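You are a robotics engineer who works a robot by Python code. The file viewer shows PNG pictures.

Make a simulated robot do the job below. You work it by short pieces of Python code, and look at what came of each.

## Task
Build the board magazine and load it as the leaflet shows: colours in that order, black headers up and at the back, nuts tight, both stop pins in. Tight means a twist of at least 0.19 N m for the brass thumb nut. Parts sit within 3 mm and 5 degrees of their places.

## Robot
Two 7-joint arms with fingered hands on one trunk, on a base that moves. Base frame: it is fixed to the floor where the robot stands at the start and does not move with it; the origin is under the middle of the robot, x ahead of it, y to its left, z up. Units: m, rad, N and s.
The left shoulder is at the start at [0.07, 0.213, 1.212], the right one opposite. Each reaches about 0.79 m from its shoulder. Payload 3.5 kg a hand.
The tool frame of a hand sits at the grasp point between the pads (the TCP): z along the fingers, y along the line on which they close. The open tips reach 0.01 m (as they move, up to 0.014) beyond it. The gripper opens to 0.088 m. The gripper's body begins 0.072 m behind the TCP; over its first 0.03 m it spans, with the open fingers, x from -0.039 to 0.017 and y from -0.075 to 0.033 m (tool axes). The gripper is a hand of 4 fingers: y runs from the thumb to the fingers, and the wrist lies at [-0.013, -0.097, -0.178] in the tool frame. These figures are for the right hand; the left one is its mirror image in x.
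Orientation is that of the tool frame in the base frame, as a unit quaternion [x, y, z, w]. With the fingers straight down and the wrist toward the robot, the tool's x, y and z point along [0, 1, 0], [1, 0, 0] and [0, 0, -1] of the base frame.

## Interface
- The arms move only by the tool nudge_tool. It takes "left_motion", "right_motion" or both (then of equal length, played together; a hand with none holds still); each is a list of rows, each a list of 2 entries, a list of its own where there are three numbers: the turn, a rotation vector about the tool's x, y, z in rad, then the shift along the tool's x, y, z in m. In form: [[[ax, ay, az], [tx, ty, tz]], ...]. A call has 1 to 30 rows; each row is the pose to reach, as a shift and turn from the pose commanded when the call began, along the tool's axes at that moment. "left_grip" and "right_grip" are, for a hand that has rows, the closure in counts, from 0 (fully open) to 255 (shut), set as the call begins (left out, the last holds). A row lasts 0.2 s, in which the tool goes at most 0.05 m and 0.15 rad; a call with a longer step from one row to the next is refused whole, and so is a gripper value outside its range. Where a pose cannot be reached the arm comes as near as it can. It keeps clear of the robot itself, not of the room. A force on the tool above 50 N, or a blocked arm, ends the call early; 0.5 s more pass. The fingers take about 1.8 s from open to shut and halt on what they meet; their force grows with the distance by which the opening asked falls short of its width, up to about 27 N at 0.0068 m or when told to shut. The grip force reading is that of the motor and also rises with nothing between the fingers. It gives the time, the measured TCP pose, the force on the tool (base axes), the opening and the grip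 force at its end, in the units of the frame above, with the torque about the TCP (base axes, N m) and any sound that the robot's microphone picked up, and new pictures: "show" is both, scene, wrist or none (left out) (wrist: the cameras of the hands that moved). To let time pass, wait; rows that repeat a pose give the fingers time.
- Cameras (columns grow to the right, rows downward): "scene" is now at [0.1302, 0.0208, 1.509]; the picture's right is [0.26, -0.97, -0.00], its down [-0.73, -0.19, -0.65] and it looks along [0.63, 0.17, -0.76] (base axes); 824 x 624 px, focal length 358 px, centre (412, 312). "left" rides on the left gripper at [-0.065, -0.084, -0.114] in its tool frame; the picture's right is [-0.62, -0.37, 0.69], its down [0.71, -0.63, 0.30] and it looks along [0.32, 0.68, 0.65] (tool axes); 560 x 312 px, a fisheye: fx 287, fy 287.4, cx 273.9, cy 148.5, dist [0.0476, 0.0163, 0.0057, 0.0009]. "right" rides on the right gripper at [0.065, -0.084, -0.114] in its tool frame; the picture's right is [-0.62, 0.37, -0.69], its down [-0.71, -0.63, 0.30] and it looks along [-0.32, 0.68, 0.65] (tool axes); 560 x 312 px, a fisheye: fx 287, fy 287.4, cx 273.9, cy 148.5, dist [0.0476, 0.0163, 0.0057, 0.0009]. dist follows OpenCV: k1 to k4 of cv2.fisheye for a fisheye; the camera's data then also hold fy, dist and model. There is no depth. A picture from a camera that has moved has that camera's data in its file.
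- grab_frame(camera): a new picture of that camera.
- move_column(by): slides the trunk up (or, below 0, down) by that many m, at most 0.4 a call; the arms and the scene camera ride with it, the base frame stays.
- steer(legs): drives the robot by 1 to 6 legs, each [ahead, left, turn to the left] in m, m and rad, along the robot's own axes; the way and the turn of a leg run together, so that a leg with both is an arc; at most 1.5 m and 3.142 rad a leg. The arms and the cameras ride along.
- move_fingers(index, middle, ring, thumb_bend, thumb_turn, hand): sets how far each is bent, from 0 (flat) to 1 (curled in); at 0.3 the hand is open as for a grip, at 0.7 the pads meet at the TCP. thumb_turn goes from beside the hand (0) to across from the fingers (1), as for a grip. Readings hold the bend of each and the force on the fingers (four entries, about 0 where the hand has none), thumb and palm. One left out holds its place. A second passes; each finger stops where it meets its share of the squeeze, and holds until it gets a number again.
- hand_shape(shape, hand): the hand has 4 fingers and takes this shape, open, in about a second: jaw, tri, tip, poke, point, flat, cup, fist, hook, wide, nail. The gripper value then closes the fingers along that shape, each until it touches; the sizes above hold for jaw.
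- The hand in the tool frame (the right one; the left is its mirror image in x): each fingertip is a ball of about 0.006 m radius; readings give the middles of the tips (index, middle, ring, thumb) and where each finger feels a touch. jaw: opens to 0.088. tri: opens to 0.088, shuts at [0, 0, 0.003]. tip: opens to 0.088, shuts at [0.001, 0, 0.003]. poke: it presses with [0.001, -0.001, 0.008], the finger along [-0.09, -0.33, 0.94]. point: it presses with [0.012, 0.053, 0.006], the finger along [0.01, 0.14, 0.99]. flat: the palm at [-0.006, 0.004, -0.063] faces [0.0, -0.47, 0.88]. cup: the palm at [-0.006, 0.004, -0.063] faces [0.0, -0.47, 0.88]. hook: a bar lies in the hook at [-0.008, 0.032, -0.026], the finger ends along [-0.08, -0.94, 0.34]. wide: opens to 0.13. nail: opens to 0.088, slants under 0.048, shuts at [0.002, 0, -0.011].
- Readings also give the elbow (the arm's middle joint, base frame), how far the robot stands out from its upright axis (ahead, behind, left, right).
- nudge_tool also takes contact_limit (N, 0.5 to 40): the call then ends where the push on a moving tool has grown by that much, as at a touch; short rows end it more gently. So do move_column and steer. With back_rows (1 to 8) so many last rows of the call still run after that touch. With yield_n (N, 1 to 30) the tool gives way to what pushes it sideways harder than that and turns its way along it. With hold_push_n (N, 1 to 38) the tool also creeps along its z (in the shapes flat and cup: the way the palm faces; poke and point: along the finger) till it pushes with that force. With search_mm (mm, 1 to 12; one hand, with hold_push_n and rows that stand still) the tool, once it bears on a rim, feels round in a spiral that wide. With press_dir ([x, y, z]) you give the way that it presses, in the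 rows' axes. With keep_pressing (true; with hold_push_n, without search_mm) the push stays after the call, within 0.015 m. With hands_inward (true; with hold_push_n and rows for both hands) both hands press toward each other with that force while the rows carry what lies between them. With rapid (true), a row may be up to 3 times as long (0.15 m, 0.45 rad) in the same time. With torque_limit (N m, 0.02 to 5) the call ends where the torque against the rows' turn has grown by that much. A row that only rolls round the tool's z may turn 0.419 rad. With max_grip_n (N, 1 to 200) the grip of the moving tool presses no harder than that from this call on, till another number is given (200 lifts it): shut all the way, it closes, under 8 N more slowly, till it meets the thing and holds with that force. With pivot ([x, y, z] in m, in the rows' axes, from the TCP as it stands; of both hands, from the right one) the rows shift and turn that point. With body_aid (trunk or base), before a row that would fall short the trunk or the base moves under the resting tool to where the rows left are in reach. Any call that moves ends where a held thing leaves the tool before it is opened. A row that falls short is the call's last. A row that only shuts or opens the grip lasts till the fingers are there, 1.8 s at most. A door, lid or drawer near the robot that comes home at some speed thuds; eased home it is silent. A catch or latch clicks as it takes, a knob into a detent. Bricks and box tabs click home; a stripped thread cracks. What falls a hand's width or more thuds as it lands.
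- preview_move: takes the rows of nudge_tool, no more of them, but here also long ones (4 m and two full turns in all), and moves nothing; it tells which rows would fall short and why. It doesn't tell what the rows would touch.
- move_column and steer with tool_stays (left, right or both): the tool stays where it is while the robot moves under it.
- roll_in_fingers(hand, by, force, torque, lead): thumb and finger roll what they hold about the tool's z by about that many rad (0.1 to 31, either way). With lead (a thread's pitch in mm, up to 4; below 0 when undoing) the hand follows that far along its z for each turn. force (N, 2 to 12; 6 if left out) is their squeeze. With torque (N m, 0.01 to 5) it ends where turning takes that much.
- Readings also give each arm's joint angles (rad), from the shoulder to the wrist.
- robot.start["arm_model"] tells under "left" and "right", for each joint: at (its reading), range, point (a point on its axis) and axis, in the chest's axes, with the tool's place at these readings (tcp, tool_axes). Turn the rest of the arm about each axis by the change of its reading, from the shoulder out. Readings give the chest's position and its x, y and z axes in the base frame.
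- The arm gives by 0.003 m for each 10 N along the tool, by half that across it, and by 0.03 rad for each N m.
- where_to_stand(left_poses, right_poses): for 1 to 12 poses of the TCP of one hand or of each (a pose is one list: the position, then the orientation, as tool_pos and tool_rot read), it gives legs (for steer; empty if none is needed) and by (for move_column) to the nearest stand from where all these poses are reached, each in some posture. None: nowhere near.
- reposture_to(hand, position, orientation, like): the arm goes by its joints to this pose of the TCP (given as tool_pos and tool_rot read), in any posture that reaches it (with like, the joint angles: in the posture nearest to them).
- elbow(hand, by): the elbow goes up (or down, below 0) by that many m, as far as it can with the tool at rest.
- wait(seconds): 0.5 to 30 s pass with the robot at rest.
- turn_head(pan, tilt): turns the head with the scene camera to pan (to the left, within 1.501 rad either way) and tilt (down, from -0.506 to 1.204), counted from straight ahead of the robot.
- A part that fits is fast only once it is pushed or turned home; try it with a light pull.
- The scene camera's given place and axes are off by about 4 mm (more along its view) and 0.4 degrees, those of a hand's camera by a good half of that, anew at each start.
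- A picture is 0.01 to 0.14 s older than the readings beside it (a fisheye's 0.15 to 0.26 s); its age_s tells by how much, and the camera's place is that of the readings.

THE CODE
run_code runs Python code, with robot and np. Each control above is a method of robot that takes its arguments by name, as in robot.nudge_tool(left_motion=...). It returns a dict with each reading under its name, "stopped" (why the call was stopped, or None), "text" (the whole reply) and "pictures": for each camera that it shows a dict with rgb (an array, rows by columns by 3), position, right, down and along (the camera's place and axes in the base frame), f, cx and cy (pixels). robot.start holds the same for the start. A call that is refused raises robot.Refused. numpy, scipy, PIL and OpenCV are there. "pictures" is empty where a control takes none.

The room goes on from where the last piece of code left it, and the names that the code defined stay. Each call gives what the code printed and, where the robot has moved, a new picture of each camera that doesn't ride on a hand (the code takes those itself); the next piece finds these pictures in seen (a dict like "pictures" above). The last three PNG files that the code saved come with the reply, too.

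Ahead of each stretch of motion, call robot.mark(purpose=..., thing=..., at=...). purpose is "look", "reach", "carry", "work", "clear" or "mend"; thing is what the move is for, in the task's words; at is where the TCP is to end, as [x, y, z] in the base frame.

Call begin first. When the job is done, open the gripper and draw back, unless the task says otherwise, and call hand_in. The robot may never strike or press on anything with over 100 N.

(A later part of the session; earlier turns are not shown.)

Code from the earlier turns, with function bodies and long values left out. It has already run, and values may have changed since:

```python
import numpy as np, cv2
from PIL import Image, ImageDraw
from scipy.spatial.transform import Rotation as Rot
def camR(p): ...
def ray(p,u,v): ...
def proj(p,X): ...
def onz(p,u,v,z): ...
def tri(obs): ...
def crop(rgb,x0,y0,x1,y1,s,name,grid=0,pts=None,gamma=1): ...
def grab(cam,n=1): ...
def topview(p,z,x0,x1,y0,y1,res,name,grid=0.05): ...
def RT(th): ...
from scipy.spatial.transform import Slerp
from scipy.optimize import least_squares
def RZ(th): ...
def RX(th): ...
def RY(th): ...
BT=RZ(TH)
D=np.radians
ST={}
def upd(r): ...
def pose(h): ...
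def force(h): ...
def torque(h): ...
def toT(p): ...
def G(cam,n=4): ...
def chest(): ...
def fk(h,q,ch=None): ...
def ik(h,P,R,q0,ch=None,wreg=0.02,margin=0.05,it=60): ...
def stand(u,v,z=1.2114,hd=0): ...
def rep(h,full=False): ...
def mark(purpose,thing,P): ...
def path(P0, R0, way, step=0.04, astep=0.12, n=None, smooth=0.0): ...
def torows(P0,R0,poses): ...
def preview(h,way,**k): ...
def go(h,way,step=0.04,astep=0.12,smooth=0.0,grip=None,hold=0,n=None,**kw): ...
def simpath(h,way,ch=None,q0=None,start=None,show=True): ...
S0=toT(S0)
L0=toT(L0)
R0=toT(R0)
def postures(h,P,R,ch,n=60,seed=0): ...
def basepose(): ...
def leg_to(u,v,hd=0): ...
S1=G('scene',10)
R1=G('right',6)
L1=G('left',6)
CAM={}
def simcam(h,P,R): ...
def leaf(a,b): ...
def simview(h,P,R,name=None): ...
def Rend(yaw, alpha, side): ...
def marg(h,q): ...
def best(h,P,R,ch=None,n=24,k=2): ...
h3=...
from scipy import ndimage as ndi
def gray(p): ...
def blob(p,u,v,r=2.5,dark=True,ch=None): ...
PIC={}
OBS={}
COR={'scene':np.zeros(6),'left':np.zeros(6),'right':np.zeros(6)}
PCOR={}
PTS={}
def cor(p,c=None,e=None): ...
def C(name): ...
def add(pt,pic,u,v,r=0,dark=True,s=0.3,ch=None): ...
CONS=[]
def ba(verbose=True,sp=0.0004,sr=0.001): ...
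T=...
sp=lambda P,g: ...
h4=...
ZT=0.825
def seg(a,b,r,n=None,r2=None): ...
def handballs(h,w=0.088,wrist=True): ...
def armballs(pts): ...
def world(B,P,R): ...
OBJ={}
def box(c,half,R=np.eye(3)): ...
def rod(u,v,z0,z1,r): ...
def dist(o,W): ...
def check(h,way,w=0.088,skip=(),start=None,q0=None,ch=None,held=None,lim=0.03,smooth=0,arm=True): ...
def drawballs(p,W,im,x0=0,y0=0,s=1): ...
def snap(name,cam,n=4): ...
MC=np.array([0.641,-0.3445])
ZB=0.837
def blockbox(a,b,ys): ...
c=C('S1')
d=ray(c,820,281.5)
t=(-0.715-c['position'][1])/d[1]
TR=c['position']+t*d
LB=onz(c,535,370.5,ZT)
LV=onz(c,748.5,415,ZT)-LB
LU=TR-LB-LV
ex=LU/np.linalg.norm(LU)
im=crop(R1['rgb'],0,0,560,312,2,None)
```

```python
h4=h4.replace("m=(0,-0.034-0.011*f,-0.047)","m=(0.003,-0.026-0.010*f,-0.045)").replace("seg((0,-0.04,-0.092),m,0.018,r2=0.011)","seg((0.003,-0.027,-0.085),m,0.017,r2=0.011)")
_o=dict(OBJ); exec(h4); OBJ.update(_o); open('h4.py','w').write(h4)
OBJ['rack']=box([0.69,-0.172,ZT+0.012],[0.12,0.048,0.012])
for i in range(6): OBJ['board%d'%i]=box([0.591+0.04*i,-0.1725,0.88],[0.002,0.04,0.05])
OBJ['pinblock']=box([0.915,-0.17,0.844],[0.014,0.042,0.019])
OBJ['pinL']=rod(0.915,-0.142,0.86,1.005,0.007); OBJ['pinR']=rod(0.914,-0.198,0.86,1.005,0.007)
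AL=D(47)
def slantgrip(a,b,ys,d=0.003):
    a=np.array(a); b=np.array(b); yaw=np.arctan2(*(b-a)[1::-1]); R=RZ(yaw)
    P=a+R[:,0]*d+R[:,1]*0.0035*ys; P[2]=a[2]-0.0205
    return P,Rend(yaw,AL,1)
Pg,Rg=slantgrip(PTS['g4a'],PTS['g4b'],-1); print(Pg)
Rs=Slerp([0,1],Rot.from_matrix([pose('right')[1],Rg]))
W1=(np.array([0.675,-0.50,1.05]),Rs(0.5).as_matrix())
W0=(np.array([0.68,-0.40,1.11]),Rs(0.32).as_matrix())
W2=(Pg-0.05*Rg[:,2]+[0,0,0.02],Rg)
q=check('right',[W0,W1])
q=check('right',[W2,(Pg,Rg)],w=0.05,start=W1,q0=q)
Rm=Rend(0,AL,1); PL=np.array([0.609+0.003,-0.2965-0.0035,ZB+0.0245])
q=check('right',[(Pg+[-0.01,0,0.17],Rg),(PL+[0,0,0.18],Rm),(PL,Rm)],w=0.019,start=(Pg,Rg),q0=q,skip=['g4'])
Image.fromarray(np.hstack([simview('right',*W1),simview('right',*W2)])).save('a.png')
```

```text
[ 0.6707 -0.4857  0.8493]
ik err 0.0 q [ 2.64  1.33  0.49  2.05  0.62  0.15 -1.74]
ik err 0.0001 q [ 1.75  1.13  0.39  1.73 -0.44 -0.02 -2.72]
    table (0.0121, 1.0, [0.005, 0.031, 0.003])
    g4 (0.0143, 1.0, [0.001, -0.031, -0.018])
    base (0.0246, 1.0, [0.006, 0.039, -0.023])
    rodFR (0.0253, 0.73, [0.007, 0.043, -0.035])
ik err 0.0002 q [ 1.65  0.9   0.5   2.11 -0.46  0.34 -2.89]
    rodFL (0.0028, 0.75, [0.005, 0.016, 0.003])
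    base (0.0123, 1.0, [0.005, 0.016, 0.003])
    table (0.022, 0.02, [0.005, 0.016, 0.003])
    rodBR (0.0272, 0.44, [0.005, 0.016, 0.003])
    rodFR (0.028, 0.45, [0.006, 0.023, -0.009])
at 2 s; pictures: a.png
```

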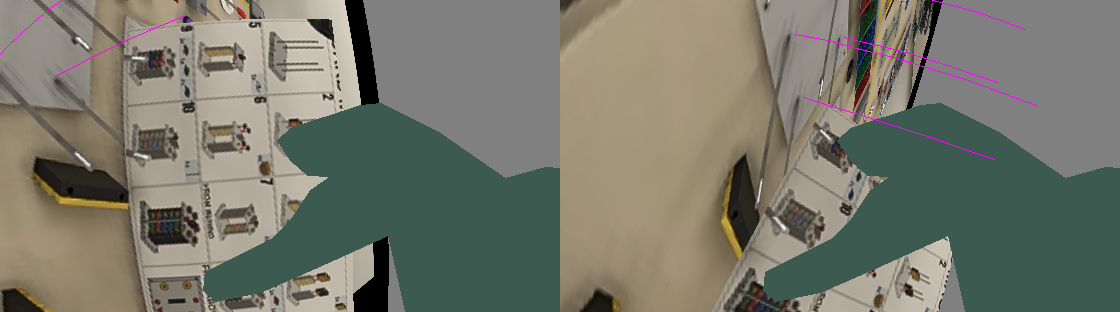

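```python
W1=(np.array([0.69,-0.505,1.02]),Rs(0.55).as_matrix())
W0=(np.array([0.685,-0.43,1.10]),Rs(0.38).as_matrix())
q=check('right',[W0,W1],smooth=1.5)
mark('reach','guide block',Pg)
r=go('right',[W0,W1],smooth=1.5); rep('right'); print(W1[0])
snap('R2','right',6); snap('S2','scene',4)
crop(PIC['R2']['rgb'],0,0,380,312,4,'a.png',grid=20)
```

```text
ik err 0.0 q [ 2.51  1.29  0.46  1.98  0.45  0.14 -1.88]
right P [ 0.6878 -0.5044  1.0237] z [ 0.39  -0.237 -0.89 ] y [0.732 0.666 0.144] F [-0.4  0.5  0.1] T [-0.06  0.   -0.02] w 0.088 gf 0.0
   q [2.525, 1.318, 0.471, 2.0, 0.483, 0.148, -1.88] elbow [ 0.303 -0.647  1.27 ] chest [ 0.1682 -0.1501  1.2132] stopped None t 5.3
[ 0.69  -0.505  1.02 ]
at 5 s; pictures: scene, a.png
```

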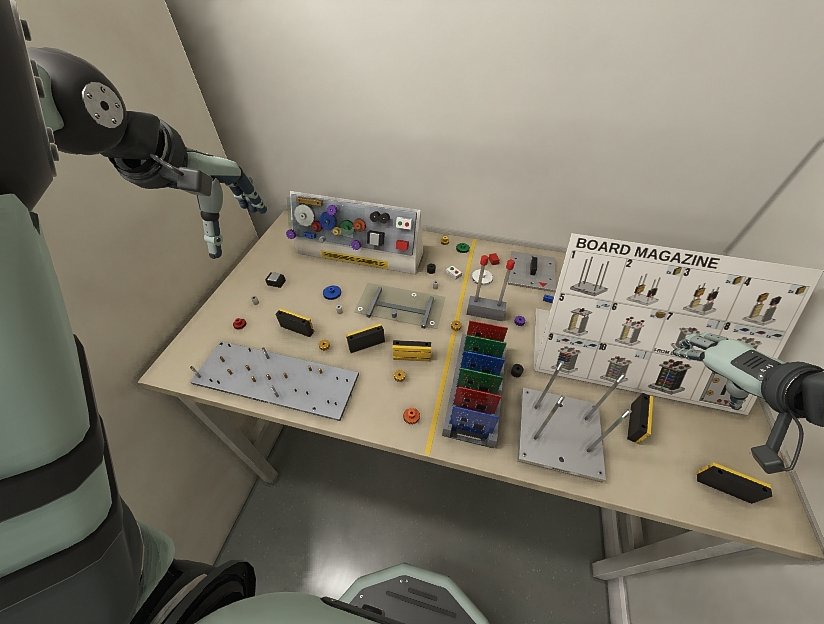

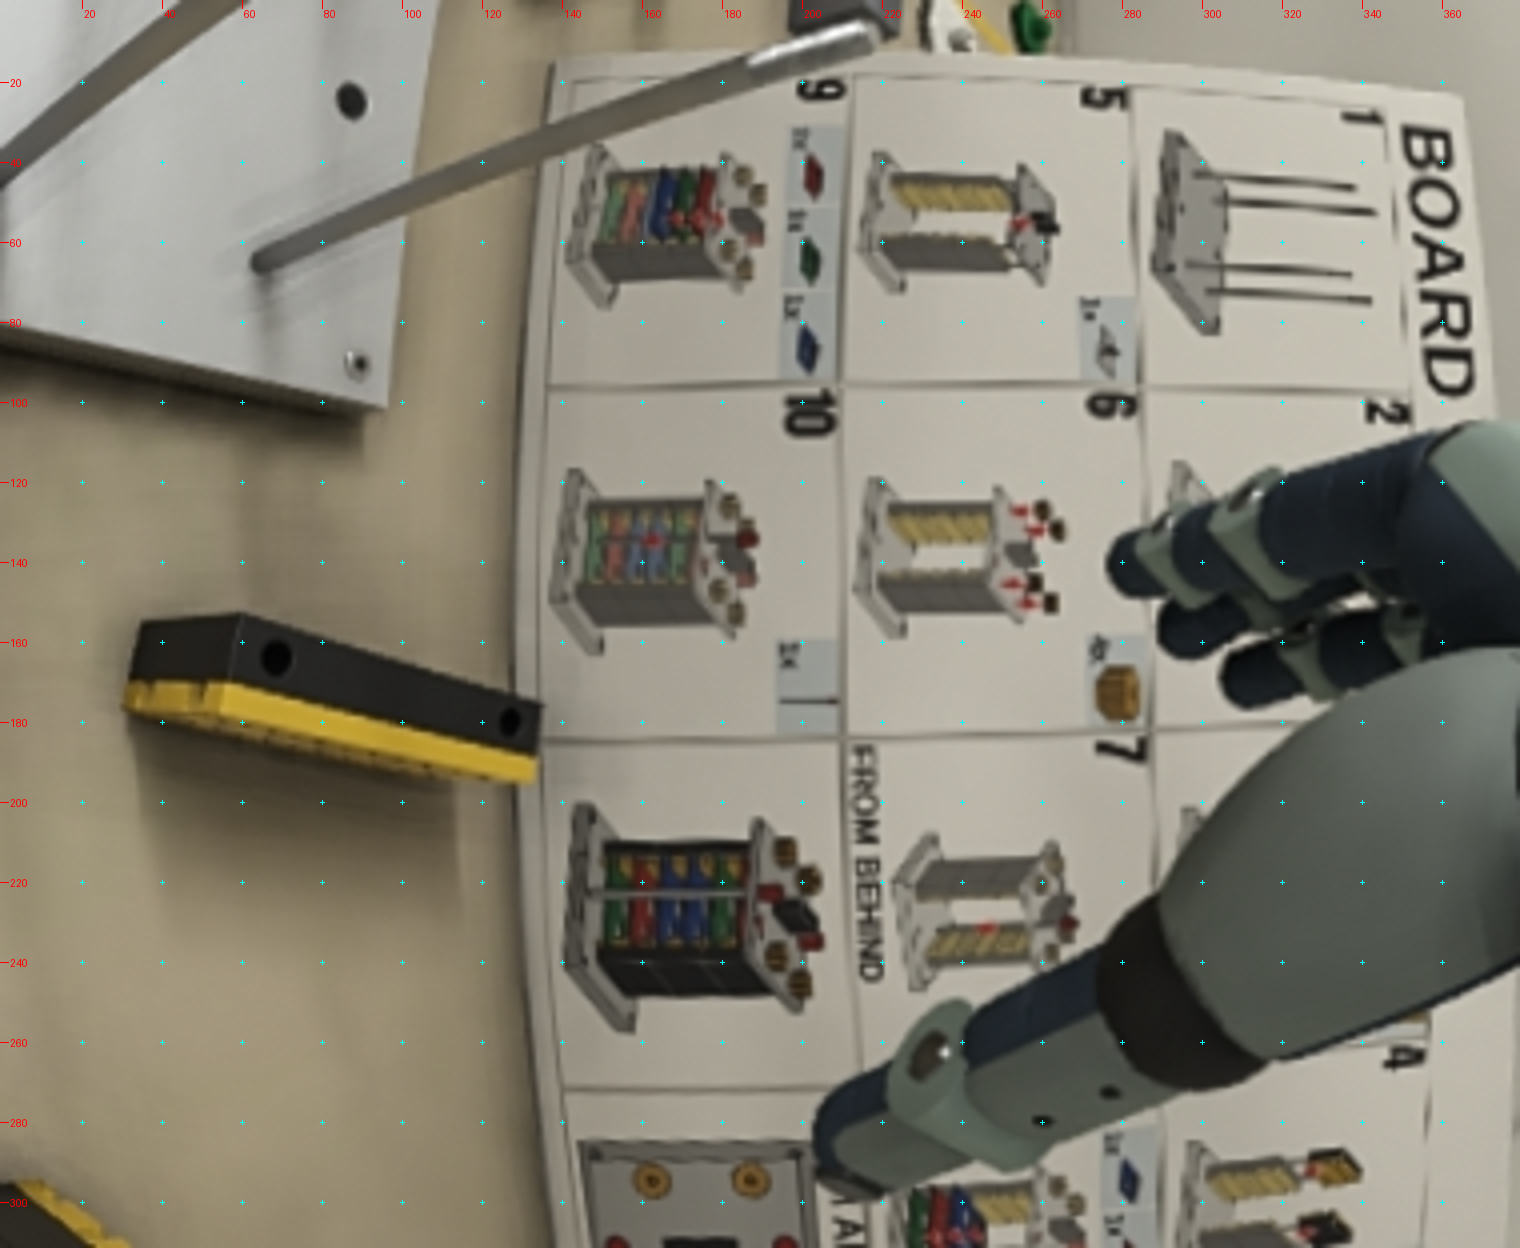

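```python
def toolfromcam(p):
    t,Cm=CAM[p['cam']]; R=camR(p)@Cm.T; return p['position']-R@t,R
P,R=toolfromcam(PIC['R2']); print(P,pose('right')[0],W1[0],np.degrees(Rot.from_matrix(W1[1].T@R).as_rotvec()),np.degrees(Rot.from_matrix(W1[1].T@pose('right')[1]).as_rotvec()))
add('g4a','R2',68.5,163.6,r=6); add('g4b','R2',126.8,179.7,r=4.5); add('hB','R2',87.3,24.6,r=6); add('sBR','R2',89,90,s=0.5); add('fBR','R2',64,65,s=0.5)
add('fBR','S1',586.7,418.7,s=0.5); add('fBR','S0',536.3,311.7,s=0.5); add('fBR','R0',234.2,167,s=0.6); add('hB','R0',216.3,148.5,r=3); add('hB','S1',561.3,405,s=0.8); add('sBR','R0',243.5,158.3,s=0.5); add('sBR','S1',594.7,406.5,s=0.7)
for k in('g4a','g4b','g5a','g5b','hF','sFL','sFR','sBL','g1a','g1b','g2a','g2b','n2','n3'):
    add(k,'S2',*proj(C('S2'),PTS[k]),r=2.2)
ba(verbose=['g4','g5','h','s','f'])
crop(PIC['R2']['rgb'],20,140,150,210,10,'a.png',grid=10,gamma=0.55)
crop(PIC['R2']['rgb'],160,0,240,40,14,'b.png',grid=10)
im=crop(PIC['R2']['rgb'],130,20,215,265,6,None).rotate(90,expand=True); im.save('c.png')
```

```text
[ 0.6897 -0.5063  1.0239] [ 0.6878 -0.5044  1.0237] [ 0.69  -0.505  1.02 ] [0.0213 0.1772 0.1528] [-0.0409  0.1433 -0.0067]
scene [2.7 2.7 6.4] [ 0.2   0.31 -0.11]
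left [-0.5 -0.6  0.5] [ 0.12 -0.04  0.02]
right [ 0.1 -0.9 -2. ] [ 0.14  0.07 -0.07]
  L0 [ 0.1 -0.1  0.2] [-0.03 -0.03 -0.01]
  L1 [-0.1  0.1 -0.2] [0.01 0.03 0.  ]
  R0 [ 0. -0.  0.] [-0.  0. -0.]
  R1 [0. 0. 0.] [ 0.   -0.01  0.01]
  R2 [-0.  0. -0.] [ 0. -0. -0.]
  S0 [-0.1  0.1  0.1] [-0.    0.01 -0.  ]
  S1 [ 0.2  0.  -0.2] [ 0.   -0.02  0.01]
  S2 [-0.  -0.1  0. ] [-0.   -0.   -0.01]
sp [0.8288 0.1866 0.8422] {'S0': 0.1, 'L0': 0.1, 'S1': 0.1, 'L1': 0.1}
g4a [ 0.6691 -0.4812  0.8701] {'S0': 0.1, 'S1': 0.1, 'R2': 0.1, 'S2': 0.2}
g4b [ 0.7315 -0.4952  0.8701] {'S0': 0.1, 'S1': 0.3, 'R2': 0.0, 'S2': 0.1}
g5a [ 0.6155 -0.5944  0.8701] {'S0': 0.1, 'S1': 0.3, 'S2': 0.3}
g5b [ 0.6022 -0.657   0.8701] {'S0': 0.2, 'S1': 0.3, 'S2': 0.4}
hF [ 0.5849 -0.3431  0.8381] {'S0': 0.4, 'S1': 0.3, 'R0': 0.5, 'S2': 0.4}
sFL [ 0.5767 -0.2783  0.8379] {'S0': 0.1, 'S1': 0.1, 'L0': 0.1, 'R0': 0.2, 'S2': 0.1}
sBL [ 0.706  -0.2777  0.8392] {'S0': 0.0, 'S1': 0.1, 'L0': 0.2, 'R0': 0.1, 'R1': 0.2, 'S2': 0.1}
sFR [ 0.5764 -0.4101  0.8387] {'S0': 0.2, 'S1': 0.3, 'R0': 0.2, 'S2': 0.1}
hB [ 0.6949 -0.3434  0.8382] {'R2': 0.1, 'R0': 0.1, 'S1': 0.7}
sBR [ 0.7061 -0.4089  0.8389] {'R2': 0.1, 'R0': 0.1, 'S1': 0.4}
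fBR [ 0.6759 -0.3917  0.8391] {'R2': 0.3, 'S1': 0.1, 'S0': 0.3, 'R0': 0.6}
at 5 s; pictures: a.png, b.png, c.png
```

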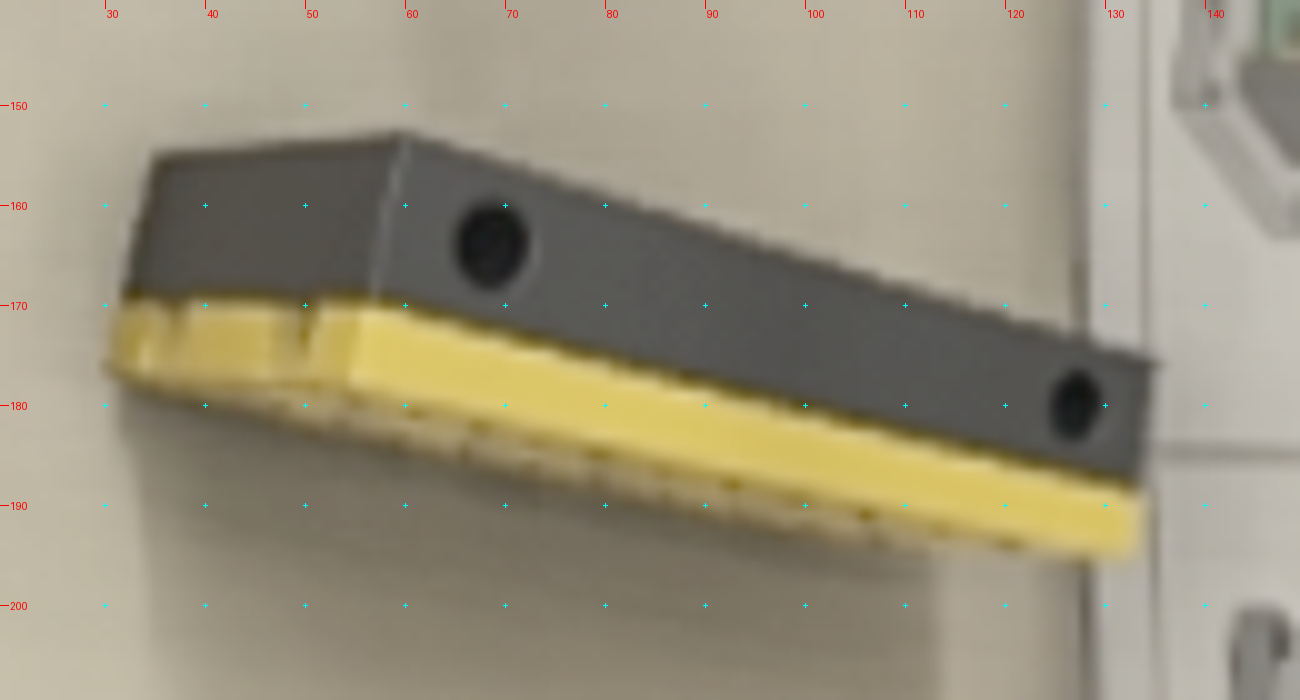

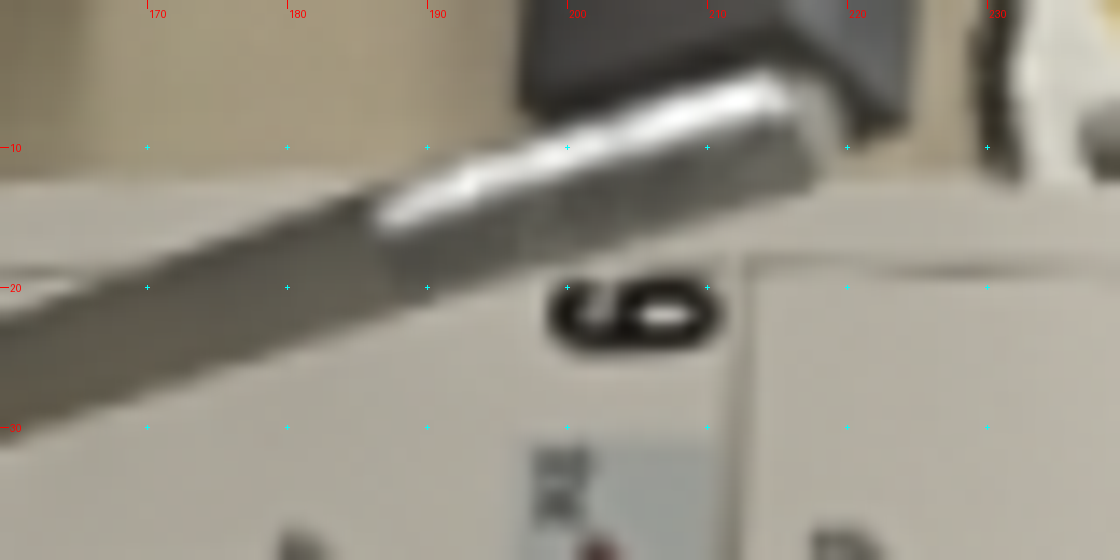

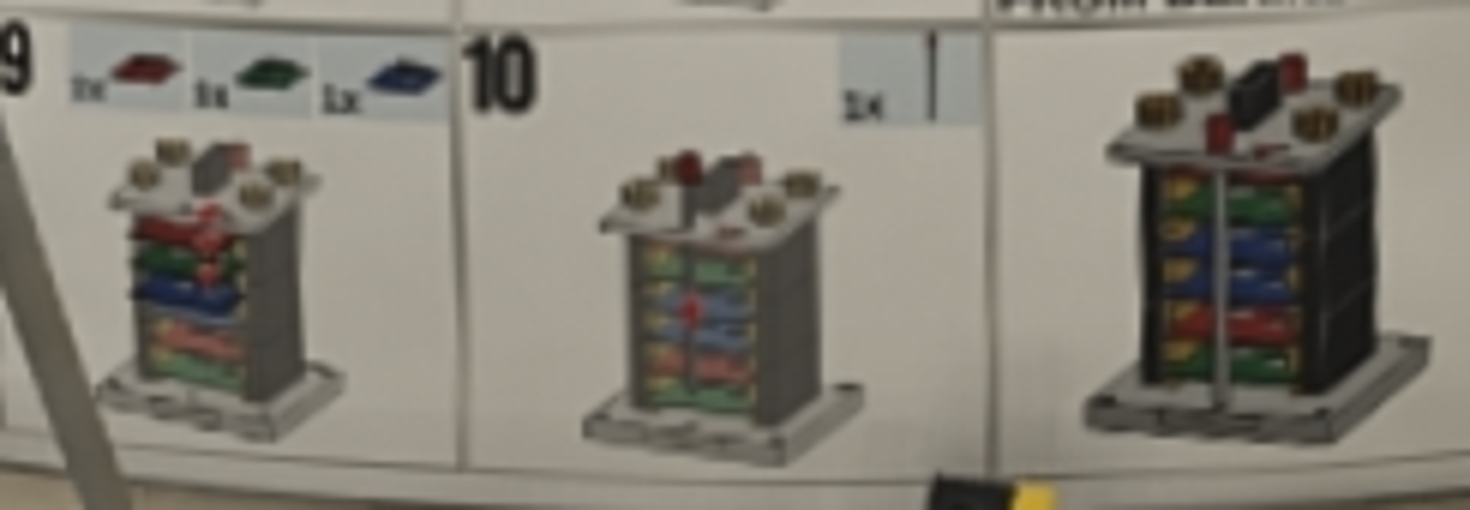

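```python
for h,n in(('right','R0'),('left','L0')):
    p=PIC[n]; P=BT.T@np.array(robot.start[h+'_tool_pos']); R=BT.T@Rot.from_quat(robot.start[h+'_tool_rot']).as_matrix()
    CAM[h]=(R.T@(p['position']-P), R.T@camR(p)); print(h,CAM[h][0])
def now(h):
    p=toT(robot.grab_frame(camera=h)['pictures'][h]); p['cam']=h
    P,R=toolfromcam(p); ST[h+'_tool_pos']=list(BT@P); ST[h+'_tool_rot']=list(Rot.from_matrix(BT@R).as_quat()); return P,R
def snap(name,cam,n=4):
    p=G(cam,n)
    if cam!='scene': p['tool']=toolfromcam(p); now(cam)
    PIC[name]=p; return C(name)
def err(h,P,R):
    p,r=pose(h); print('err mm',((p-P)*1000).round(1),'deg',np.degrees(Rot.from_matrix(r@R.T).as_rotvec()).round(2))
def gw(w): return int(round(255*(1-w/0.088)))
now('right')
Pg,Rg=slantgrip(PTS['g4a'],PTS['g4b'],-1,0.004); print(Pg)
W2=(Pg-0.04*Rg[:,2]+[0,0,0.012],Rg)
check('right',[W2],w=0.06)
r=go('right',[W2],grip=gw(0.05),step=0.03,astep=0.1); rep('right'); err('right',*W2)
snap('R3','right',6); err('right',*W2); snap('S3','scene',2)
crop(PIC['R3']['rgb'],0,0,400,312,4,'a.png',grid=20,gamma=0.7)
```

```text
right [ 0.0643 -0.0845 -0.1132]
left [-0.0653 -0.0846 -0.1139]
[ 0.6723 -0.4855  0.8496]
ik err 0.0 q [ 2.02  1.31  0.3   1.94 -0.25  0.   -2.82]
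    rodFR (0.0265, 1.0, [0.007, 0.045, -0.036])
    g4 (0.0275, 1.0, [0.005, 0.036, 0.003])
right P [ 0.6433 -0.4805  0.8836] z [ 0.719 -0.16  -0.677] y [ 0.214  0.977 -0.003] F [-0.3 -0.1  0.1] T [-0.   -0.03 -0.03] w 0.0507 gf 0.0
   q [2.019, 1.306, 0.276, 1.941, -0.274, 0.003, -2.838] elbow [ 0.317 -0.647  1.222] chest [ 0.1682 -0.1503  1.2132] stopped None t 7.4
err mm [-0.5 -1.4 -5.3] deg [-0.26 -0.36  0.26]
err mm [-1.3 -0.2 -4.1] deg [-0.21 -0.25  0.19]
at 7 s; pictures: scene, a.png
```

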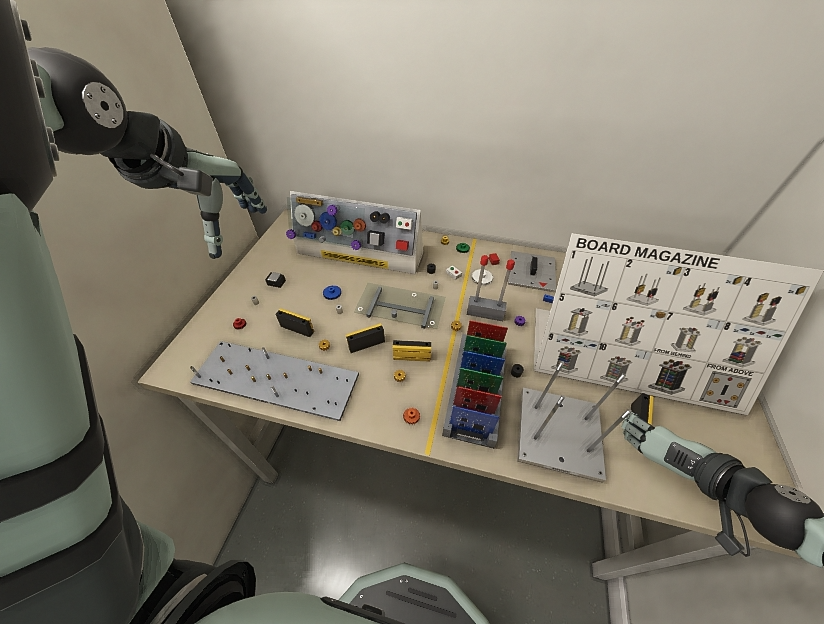

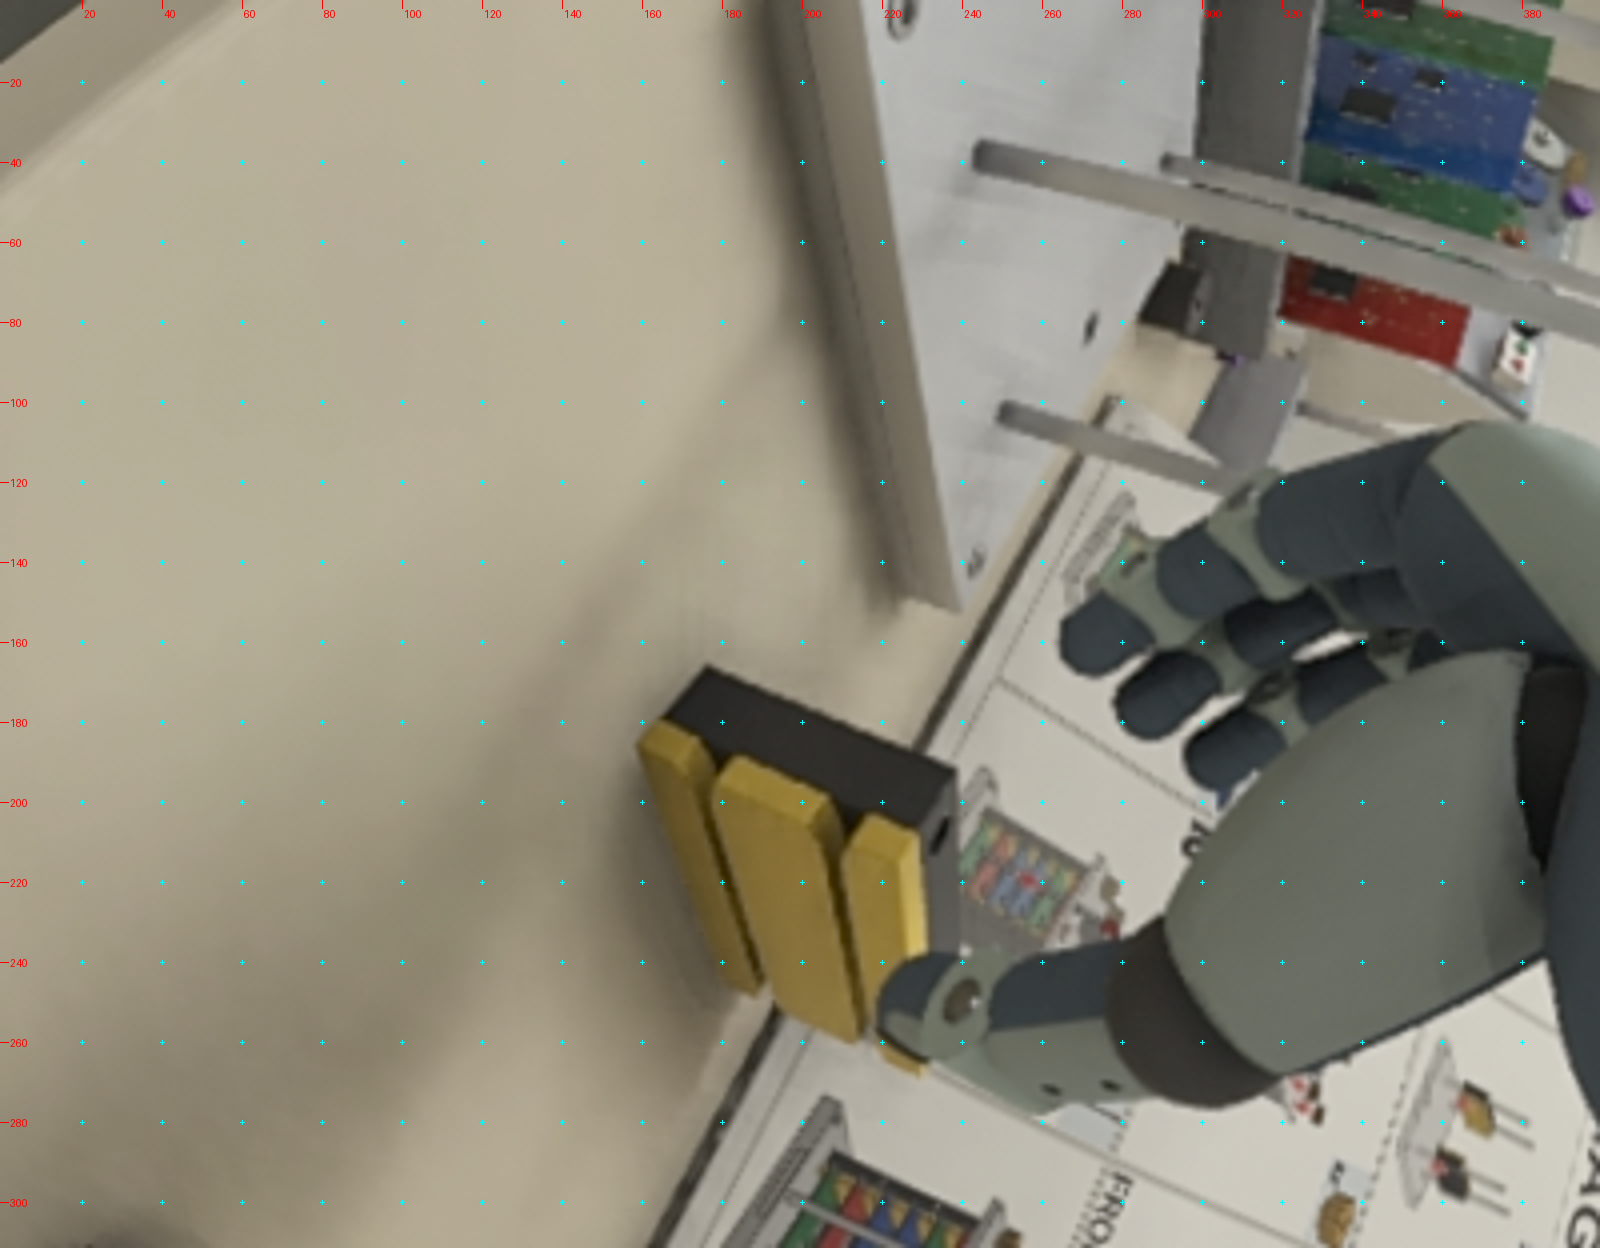

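```python
crop(PIC['R3']['rgb'],150,155,250,275,11,'a.png',grid=10,gamma=0.55)
add('g4a','R3',234,208,r=0,s=0.4); add('hB','R3',272.2,81.2,s=0.4); add('fBR','R3',250.3,102.3,s=0.5); add('sBR','R3',243,140,s=0.6)
for q,uv in dict(R3=(244.2,38.3),S1=(589,450.7),S0=(545,332),R0=(226.8,196.8)).items(): add('fFR',q,*uv,s=0.5)
for q,uv in dict(R3=(290.6,39.7),S1=(536,407),S0=(498.2,314.5),R0=(193.3,145),R1=(162.5,284)).items(): add('fBL',q,*uv,s=0.6)
for k,d in {'c1':dict(R3=(176,165.5),R2=(34.7,154.7)),'c2':dict(R3=(238.5,191.7),R2=(59.8,152.6)),'c3':dict(R3=(158.5,185.5),R2=(30,176.5)),'c4':dict(R3=(229,207.5),R2=(57,170))}.items():
    for q,uv in d.items(): add(k,q,*uv,s=0.4)
ba(verbose=['g4','c','f','h','s'])
a,b=PTS['g4a'],PTS['g4b']; Rb=RZ(np.arctan2(*(b-a)[1::-1])); o=(a+b)/2
for k in('c1','c2','c3','c4'): print(k,((PTS[k]-o)@Rb*1000).round(1))
for uv in [(59.8,152.6),(57,170),(55,178),(135.3,175.7),(133.7,188),(133,195.3)]: print(((onz(C('R2'),*uv,o[2])-o)@Rb*1000).round(1))
print([robot.grab_frame(camera='right')['pictures']['right']['position'] for _ in range(3)])
```

```text
scene [2.1 5.  5.3] [ 0.17  0.36 -0.13]
left [0.5 0.6 0.6] [0.08 0.04 0.03]
right [-1.4  1.8 -1.8] [ 0.15  0.07 -0.04]
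  L0 [-0.  -0.2  0.2] [-0.04 -0.02 -0.01]
  L1 [-0.   0.2 -0.2] [0.03 0.03 0.01]
  R0 [ 0.  -0.2  0.1] [-0.04 -0.    0.  ]
  R1 [0.2 0.1 0. ] [ 0.02 -0.04  0.02]
  R2 [-0.9  0.1 -0.3] [-0.01  0.07  0.03]
  R3 [ 0.5 -0.1  0.2] [ 0.02 -0.03 -0.05]
  S0 [-0.2  0.   0.1] [-0.01  0.03 -0.02]
  S1 [ 0.2  0.1 -0.2] [ 0.01 -0.02  0.02]
  S2 [ 0. -0.  0.] [ 0.   -0.01 -0.  ]
sp [0.8282 0.1872 0.8387] {'S0': 0.1, 'L0': 0.1, 'S1': 0.1, 'L1': 0.1}
g4a [ 0.6684 -0.4835  0.8668] {'S0': 0.2, 'S1': 0.1, 'R2': 0.2, 'S2': 0.3, 'R3': 0.1}
g4b [ 0.7311 -0.4975  0.8667] {'S0': 0.2, 'S1': 0.3, 'R2': 0.1, 'S2': 0.1}
hF [ 0.5836 -0.3446  0.8344] {'S0': 0.3, 'S1': 0.4, 'R0': 0.5, 'S2': 0.4}
sFL [ 0.5752 -0.2794  0.8347] {'S0': 0.1, 'S1': 0.1, 'L0': 0.1, 'R0': 0.2, 'S2': 0.1}
sBL [ 0.7049 -0.2787  0.836 ] {'S0': 0.0, 'S1': 0.1, 'L0': 0.2, 'R0': 0.1, 'R1': 0.2, 'S2': 0.1}
sFR [ 0.5751 -0.4119  0.835 ] {'S0': 0.3, 'S1': 0.3, 'R0': 0.2, 'S2': 0.1}
hB [ 0.6939 -0.3447  0.8348] {'R2': 0.4, 'R0': 0.0, 'S1': 0.8, 'R3': 0.9}
sBR [ 0.7059 -0.4108  0.8348] {'R2': 0.3, 'R0': 0.1, 'S1': 0.3, 'R3': 0.3}
fBR [ 0.675  -0.3933  0.8354] {'R2': 0.2, 'S1': 0.1, 'S0': 0.3, 'R0': 0.5, 'R3': 0.2}
fFR [ 0.6116 -0.3935  0.8346] {'R3': 0.0, 'S1': 0.3, 'S0': 0.5, 'R0': 0.4}
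fBL [ 0.6744 -0.2966  0.8356] {'R3': 0.5, 'S1': 0.6, 'S0': 0.4, 'R0': 0.2, 'R1': 0.4}
c1 [ 0.6602 -0.4751  0.8199] {'R3': 0.2, 'R2': 0.3}
c2 [ 0.6606 -0.4752  0.8668] {'R3': 0.1, 'R2': 0.1}
c3 [ 0.6559 -0.4939  0.8197] {'R3': 0.2, 'R2': 0.3}
c4 [ 0.658  -0.488   0.8669] {'R3': 0.3, 'R2': 0.5}
c1 [-42.    6.5 -46.9]
c2 [-41.6   6.4   0. ]
c3 [-42.  -12.9 -47.1]
c4 [-41.3  -6.7   0.2]
[-41.7   6.5   0. ]
[-41.  -7.   0.]
[-41.4 -13.2   0. ]
[41.9  6.1  0. ]
[42. -6.  0.]
[ 42.4 -13.1   0. ]
[array([ 0.6542, -0.3287,  0.9146]), array([ 0.6542, -0.3287,  0.9146]), array([ 0.6542, -0.3287,  0.9146])]
at 7 s; pictures: a.png
```

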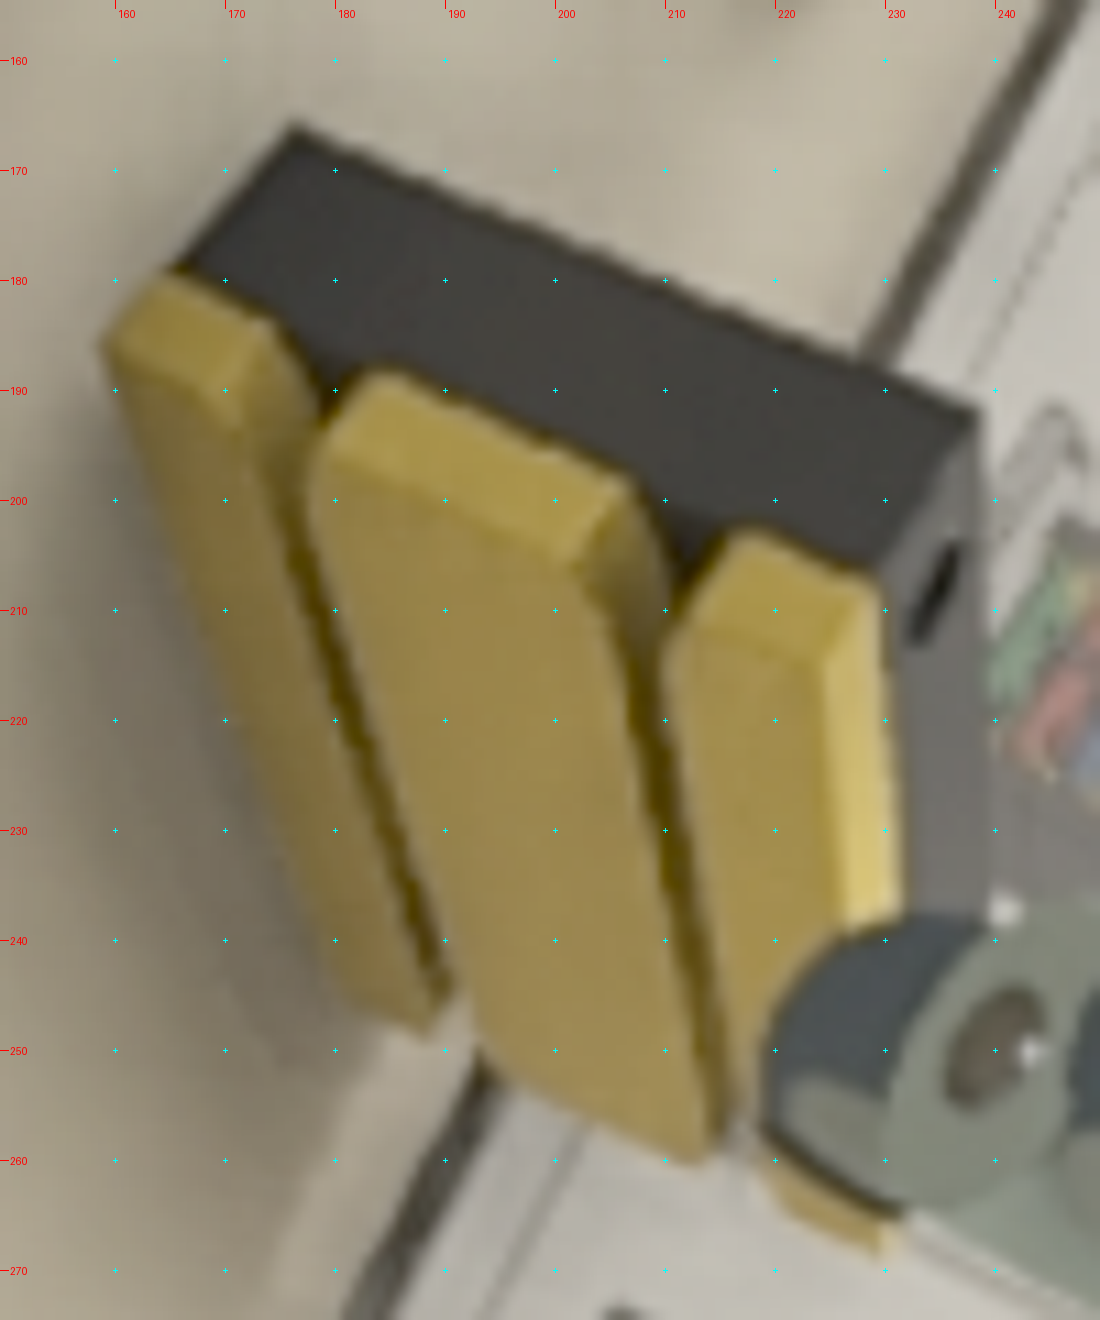

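```python
ba(verbose=['g4','c'],sp=0.0007,sr=0.0012)
p=PIC['R3']; P,R=p['tool']
tips=np.array(ST['right_fingertips']); print(tips)
ims=[]
for c in(p,cor(p)):
    im=crop(p['rgb'],200,130,340,280,6,None,gamma=0.6); drawballs(c,world(np.c_[tips,np.full(4,0.006)],P,R),im,200,130,6); ims.append(np.array(im))
Image.fromarray(np.hstack(ims)).save('a.png')
```

```text
scene [2.3 4.  5. ] [ 0.12  0.36 -0.1 ]
left [0.3 0.2 0.4] [0.07 0.05 0.06]
right [-0.8  1.2 -1.9] [ 0.09  0.04 -0.07]
  L0 [-0.1 -0.3  0.4] [-0.03 -0.02 -0.01]
  L1 [-0.   0.3 -0.5] [ 0.02  0.03 -0.  ]
  R0 [ 0.1 -0.2  0.2] [-0.03 -0.    0.  ]
  R1 [ 0.3  0.2 -0. ] [ 0.01 -0.03  0.02]
  R2 [-1.4  0.  -0.4] [-0.01  0.05  0.02]
  R3 [ 0.9 -0.1  0.3] [ 0.03 -0.02 -0.05]
  S0 [-0.4  0.   0.2] [-0.02  0.02 -0.02]
  S1 [ 0.3  0.1 -0.3] [ 0.   -0.01  0.02]
  S2 [ 0.  -0.1 -0. ] [ 0.01 -0.01 -0.  ]
g4a [ 0.6679 -0.4834  0.8674] {'S0': 0.1, 'S1': 0.1, 'R2': 0.1, 'S2': 0.2, 'R3': 0.1}
g4b [ 0.7306 -0.4975  0.8673] {'S0': 0.1, 'S1': 0.3, 'R2': 0.0, 'S2': 0.1}
c1 [ 0.6596 -0.475   0.8208] {'R3': 0.2, 'R2': 0.3}
c2 [ 0.66   -0.475   0.8674] {'R3': 0.1, 'R2': 0.2}
c3 [ 0.6553 -0.4938  0.8206] {'R3': 0.2, 'R2': 0.2}
c4 [ 0.6574 -0.4879  0.8676] {'R3': 0.4, 'R2': 0.5}
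[[ 0.0048  0.0307  0.0036]
 [-0.0089  0.0304  0.0039]
 [-0.0231  0.0305  0.    ]
 [ 0.0001 -0.032   0.0034]]
at 7 s; pictures: a.png
```

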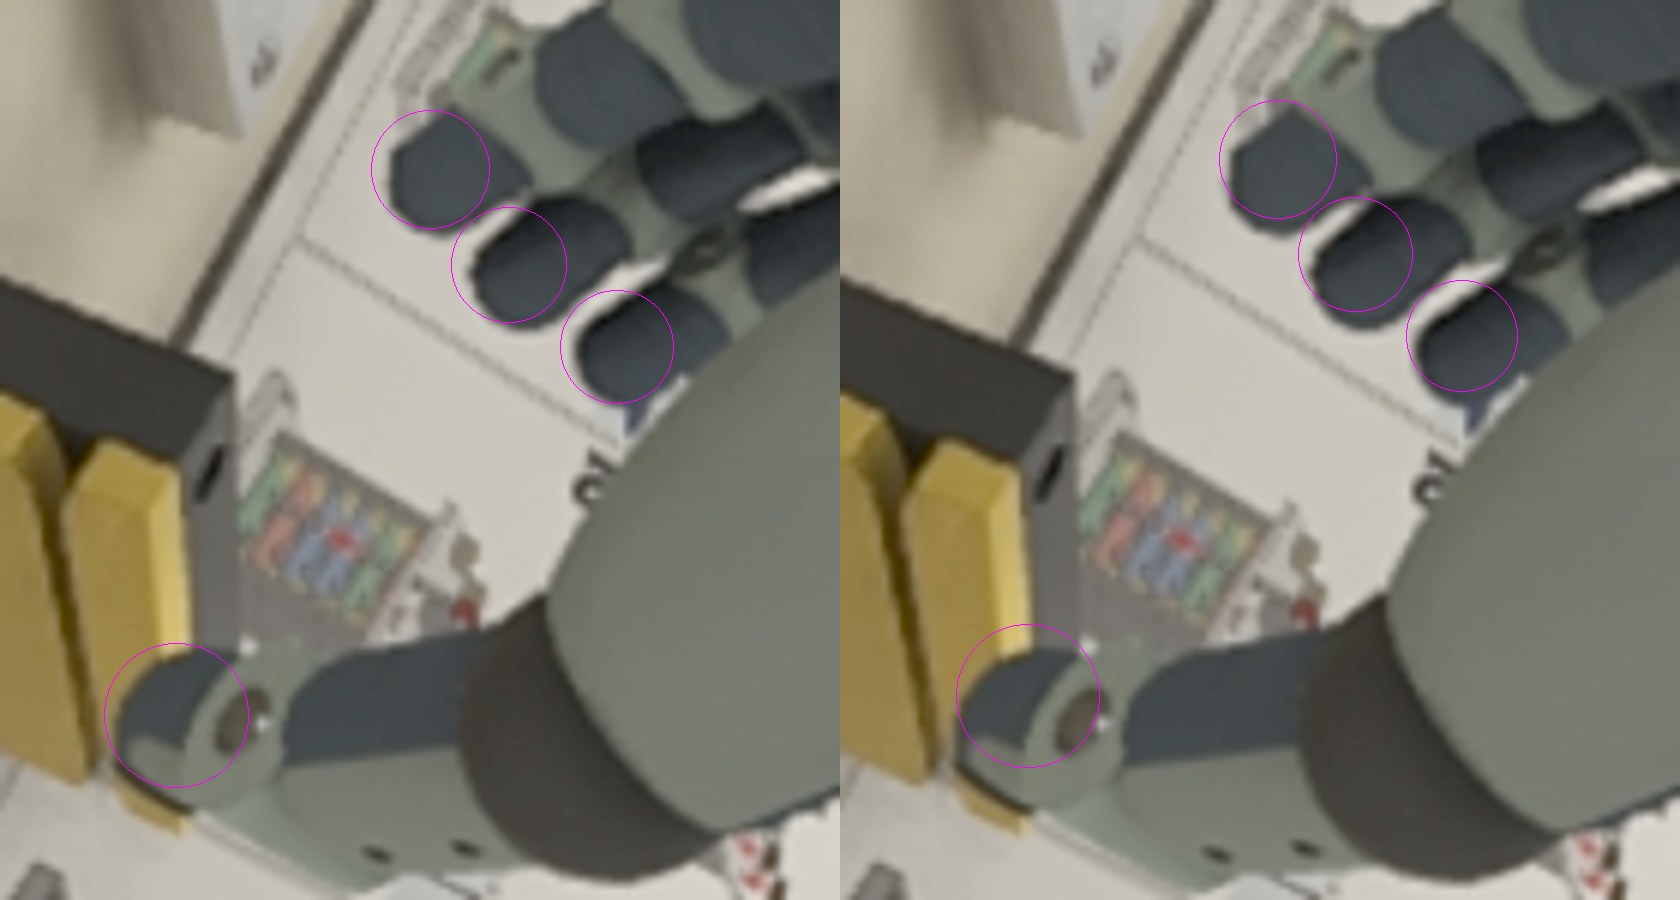

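```python
ZT=0.823
Pg,Rg=slantgrip([0.668,-0.4827,0.8675],[0.7305,-0.4967,0.8675],-1,0.004); print(Pg)
r=go('right',[(Pg,Rg)],step=0.018); rep('right'); now('right'); err('right',Pg,Rg)
def grip(h,g,n=1,**kw):
    return upd(robot.nudge_tool(**{h+'_motion':[[[0,0,0],[0,0,0]]]*n,h+'_grip':int(g)},**kw))
r=grip('right',255); print(r['text'])
snap('R4','right',6)
crop(PIC['R4']['rgb'],130,0,400,312,4,'a.png',grid=20,gamma=0.7)
```

```text
[ 0.6711 -0.487   0.847 ]
right P [ 0.6735 -0.4878  0.8464] z [ 0.715 -0.161 -0.681] y [ 0.215  0.977 -0.005] F [-0.2  0.2  0.8] T [-0.02 -0.02  0.01] w 0.0507 gf 0.2
   q [1.735, 1.119, 0.382, 1.719, -0.464, -0.026, -2.719] elbow [ 0.372 -0.625  1.21 ] chest [ 0.1687 -0.1502  1.2132] stopped None t 8.3
err mm [ 0.9  1.  -1.3] deg [-0.01 -0.02  0.07]
time: 10.2
left_tool_pos: [0.5188, 0.383, 1.2221]
left_tool_rot: [0.575, 0.818, 0.0, 0.0]
left_wrist_force: [-0.4, -0.1, 0.1]
left_mean force: [0.04, 0.11, 0.0]
left_wrist_torque: [0.0, -0.02, 0.02]
left_gripper_width: 0.0877
left_finger_force: 0.0
left_shape: jaw
left_bend: [0.3, 0.3, 0.3, 0.3, 0.97]
left_finger forces: [0.0, 0.0, 0.1, 0.0, 0.0, 0.0]
left_fingertips: [[-0.0048, 0.0486, 0.0021], [0.0091, 0.0503, 0.0038], [0.0236, 0.0505, 0.0002], [0.0001, -0.0498, 0.0012]]
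left_joint angles: [2.843, -0.255, -0.946, 1.969, -0.939, -0.396, -0.077]
left_elbow: [0.3125, 0.126, 1.4878]
right_tool_pos: [0.8005, -0.2235, 0.8453]
right_tool_rot: [-0.062, 0.914, 0.026, 0.399]
right_wrist_force: [0.2, -0.2, 0.9]
right_mean force: [-0.2, 0.12, 0.04]
right_wrist_torque: [-0.01, 0.01, 0.05]
right_gripper_width: 0.012
right_finger_force: 27.1
right_shape: jaw
right_bend: [0.65, 0.66, 0.66, 0.62, 1.0]
right_finger forces: [14.1, 5.2, 3.2, 0.1, 22.8, 0.0]
right_fingertips: [[0.0037, 0.0114, 0.0039], [-0.0104, 0.0107, 0.003], [-0.0224, 0.0097, 0.0012], [0.0008, -0.0157, 0.0027]]
right_touch: [[0.0051, 0.0073, 0.004], [-0.0083, 0.007, 0.0025], [-0.0234, 0.0058, 0.0009], [0.0008, -0.0126, 0.003]]
right_joint angles: [1.737, 1.121, 0.382, 1.719, -0.463, -0.026, -2.721]
right_elbow: [0.5627, -0.4579, 1.21]
right joints allow a turn about the tool's z of: [2.793, -1.92]
trunk travel left (down, up): [-0.775, 0.065]
robot x, y, heading: [0.2086, -0.0784, 0.345]
stands out: [0.538, 0.265, 0.385, 0.546]
chest position: [0.2099, -0.0828, 1.2132]
chest axes: [[0.9414, 0.3374, -0.0025], [-0.3374, 0.9414, 0.001], [0.0026, -0.0001, 1.0]]
head pan, tilt: [0.258, 0.857]
at 10 s; pictures: scene, a.png
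```

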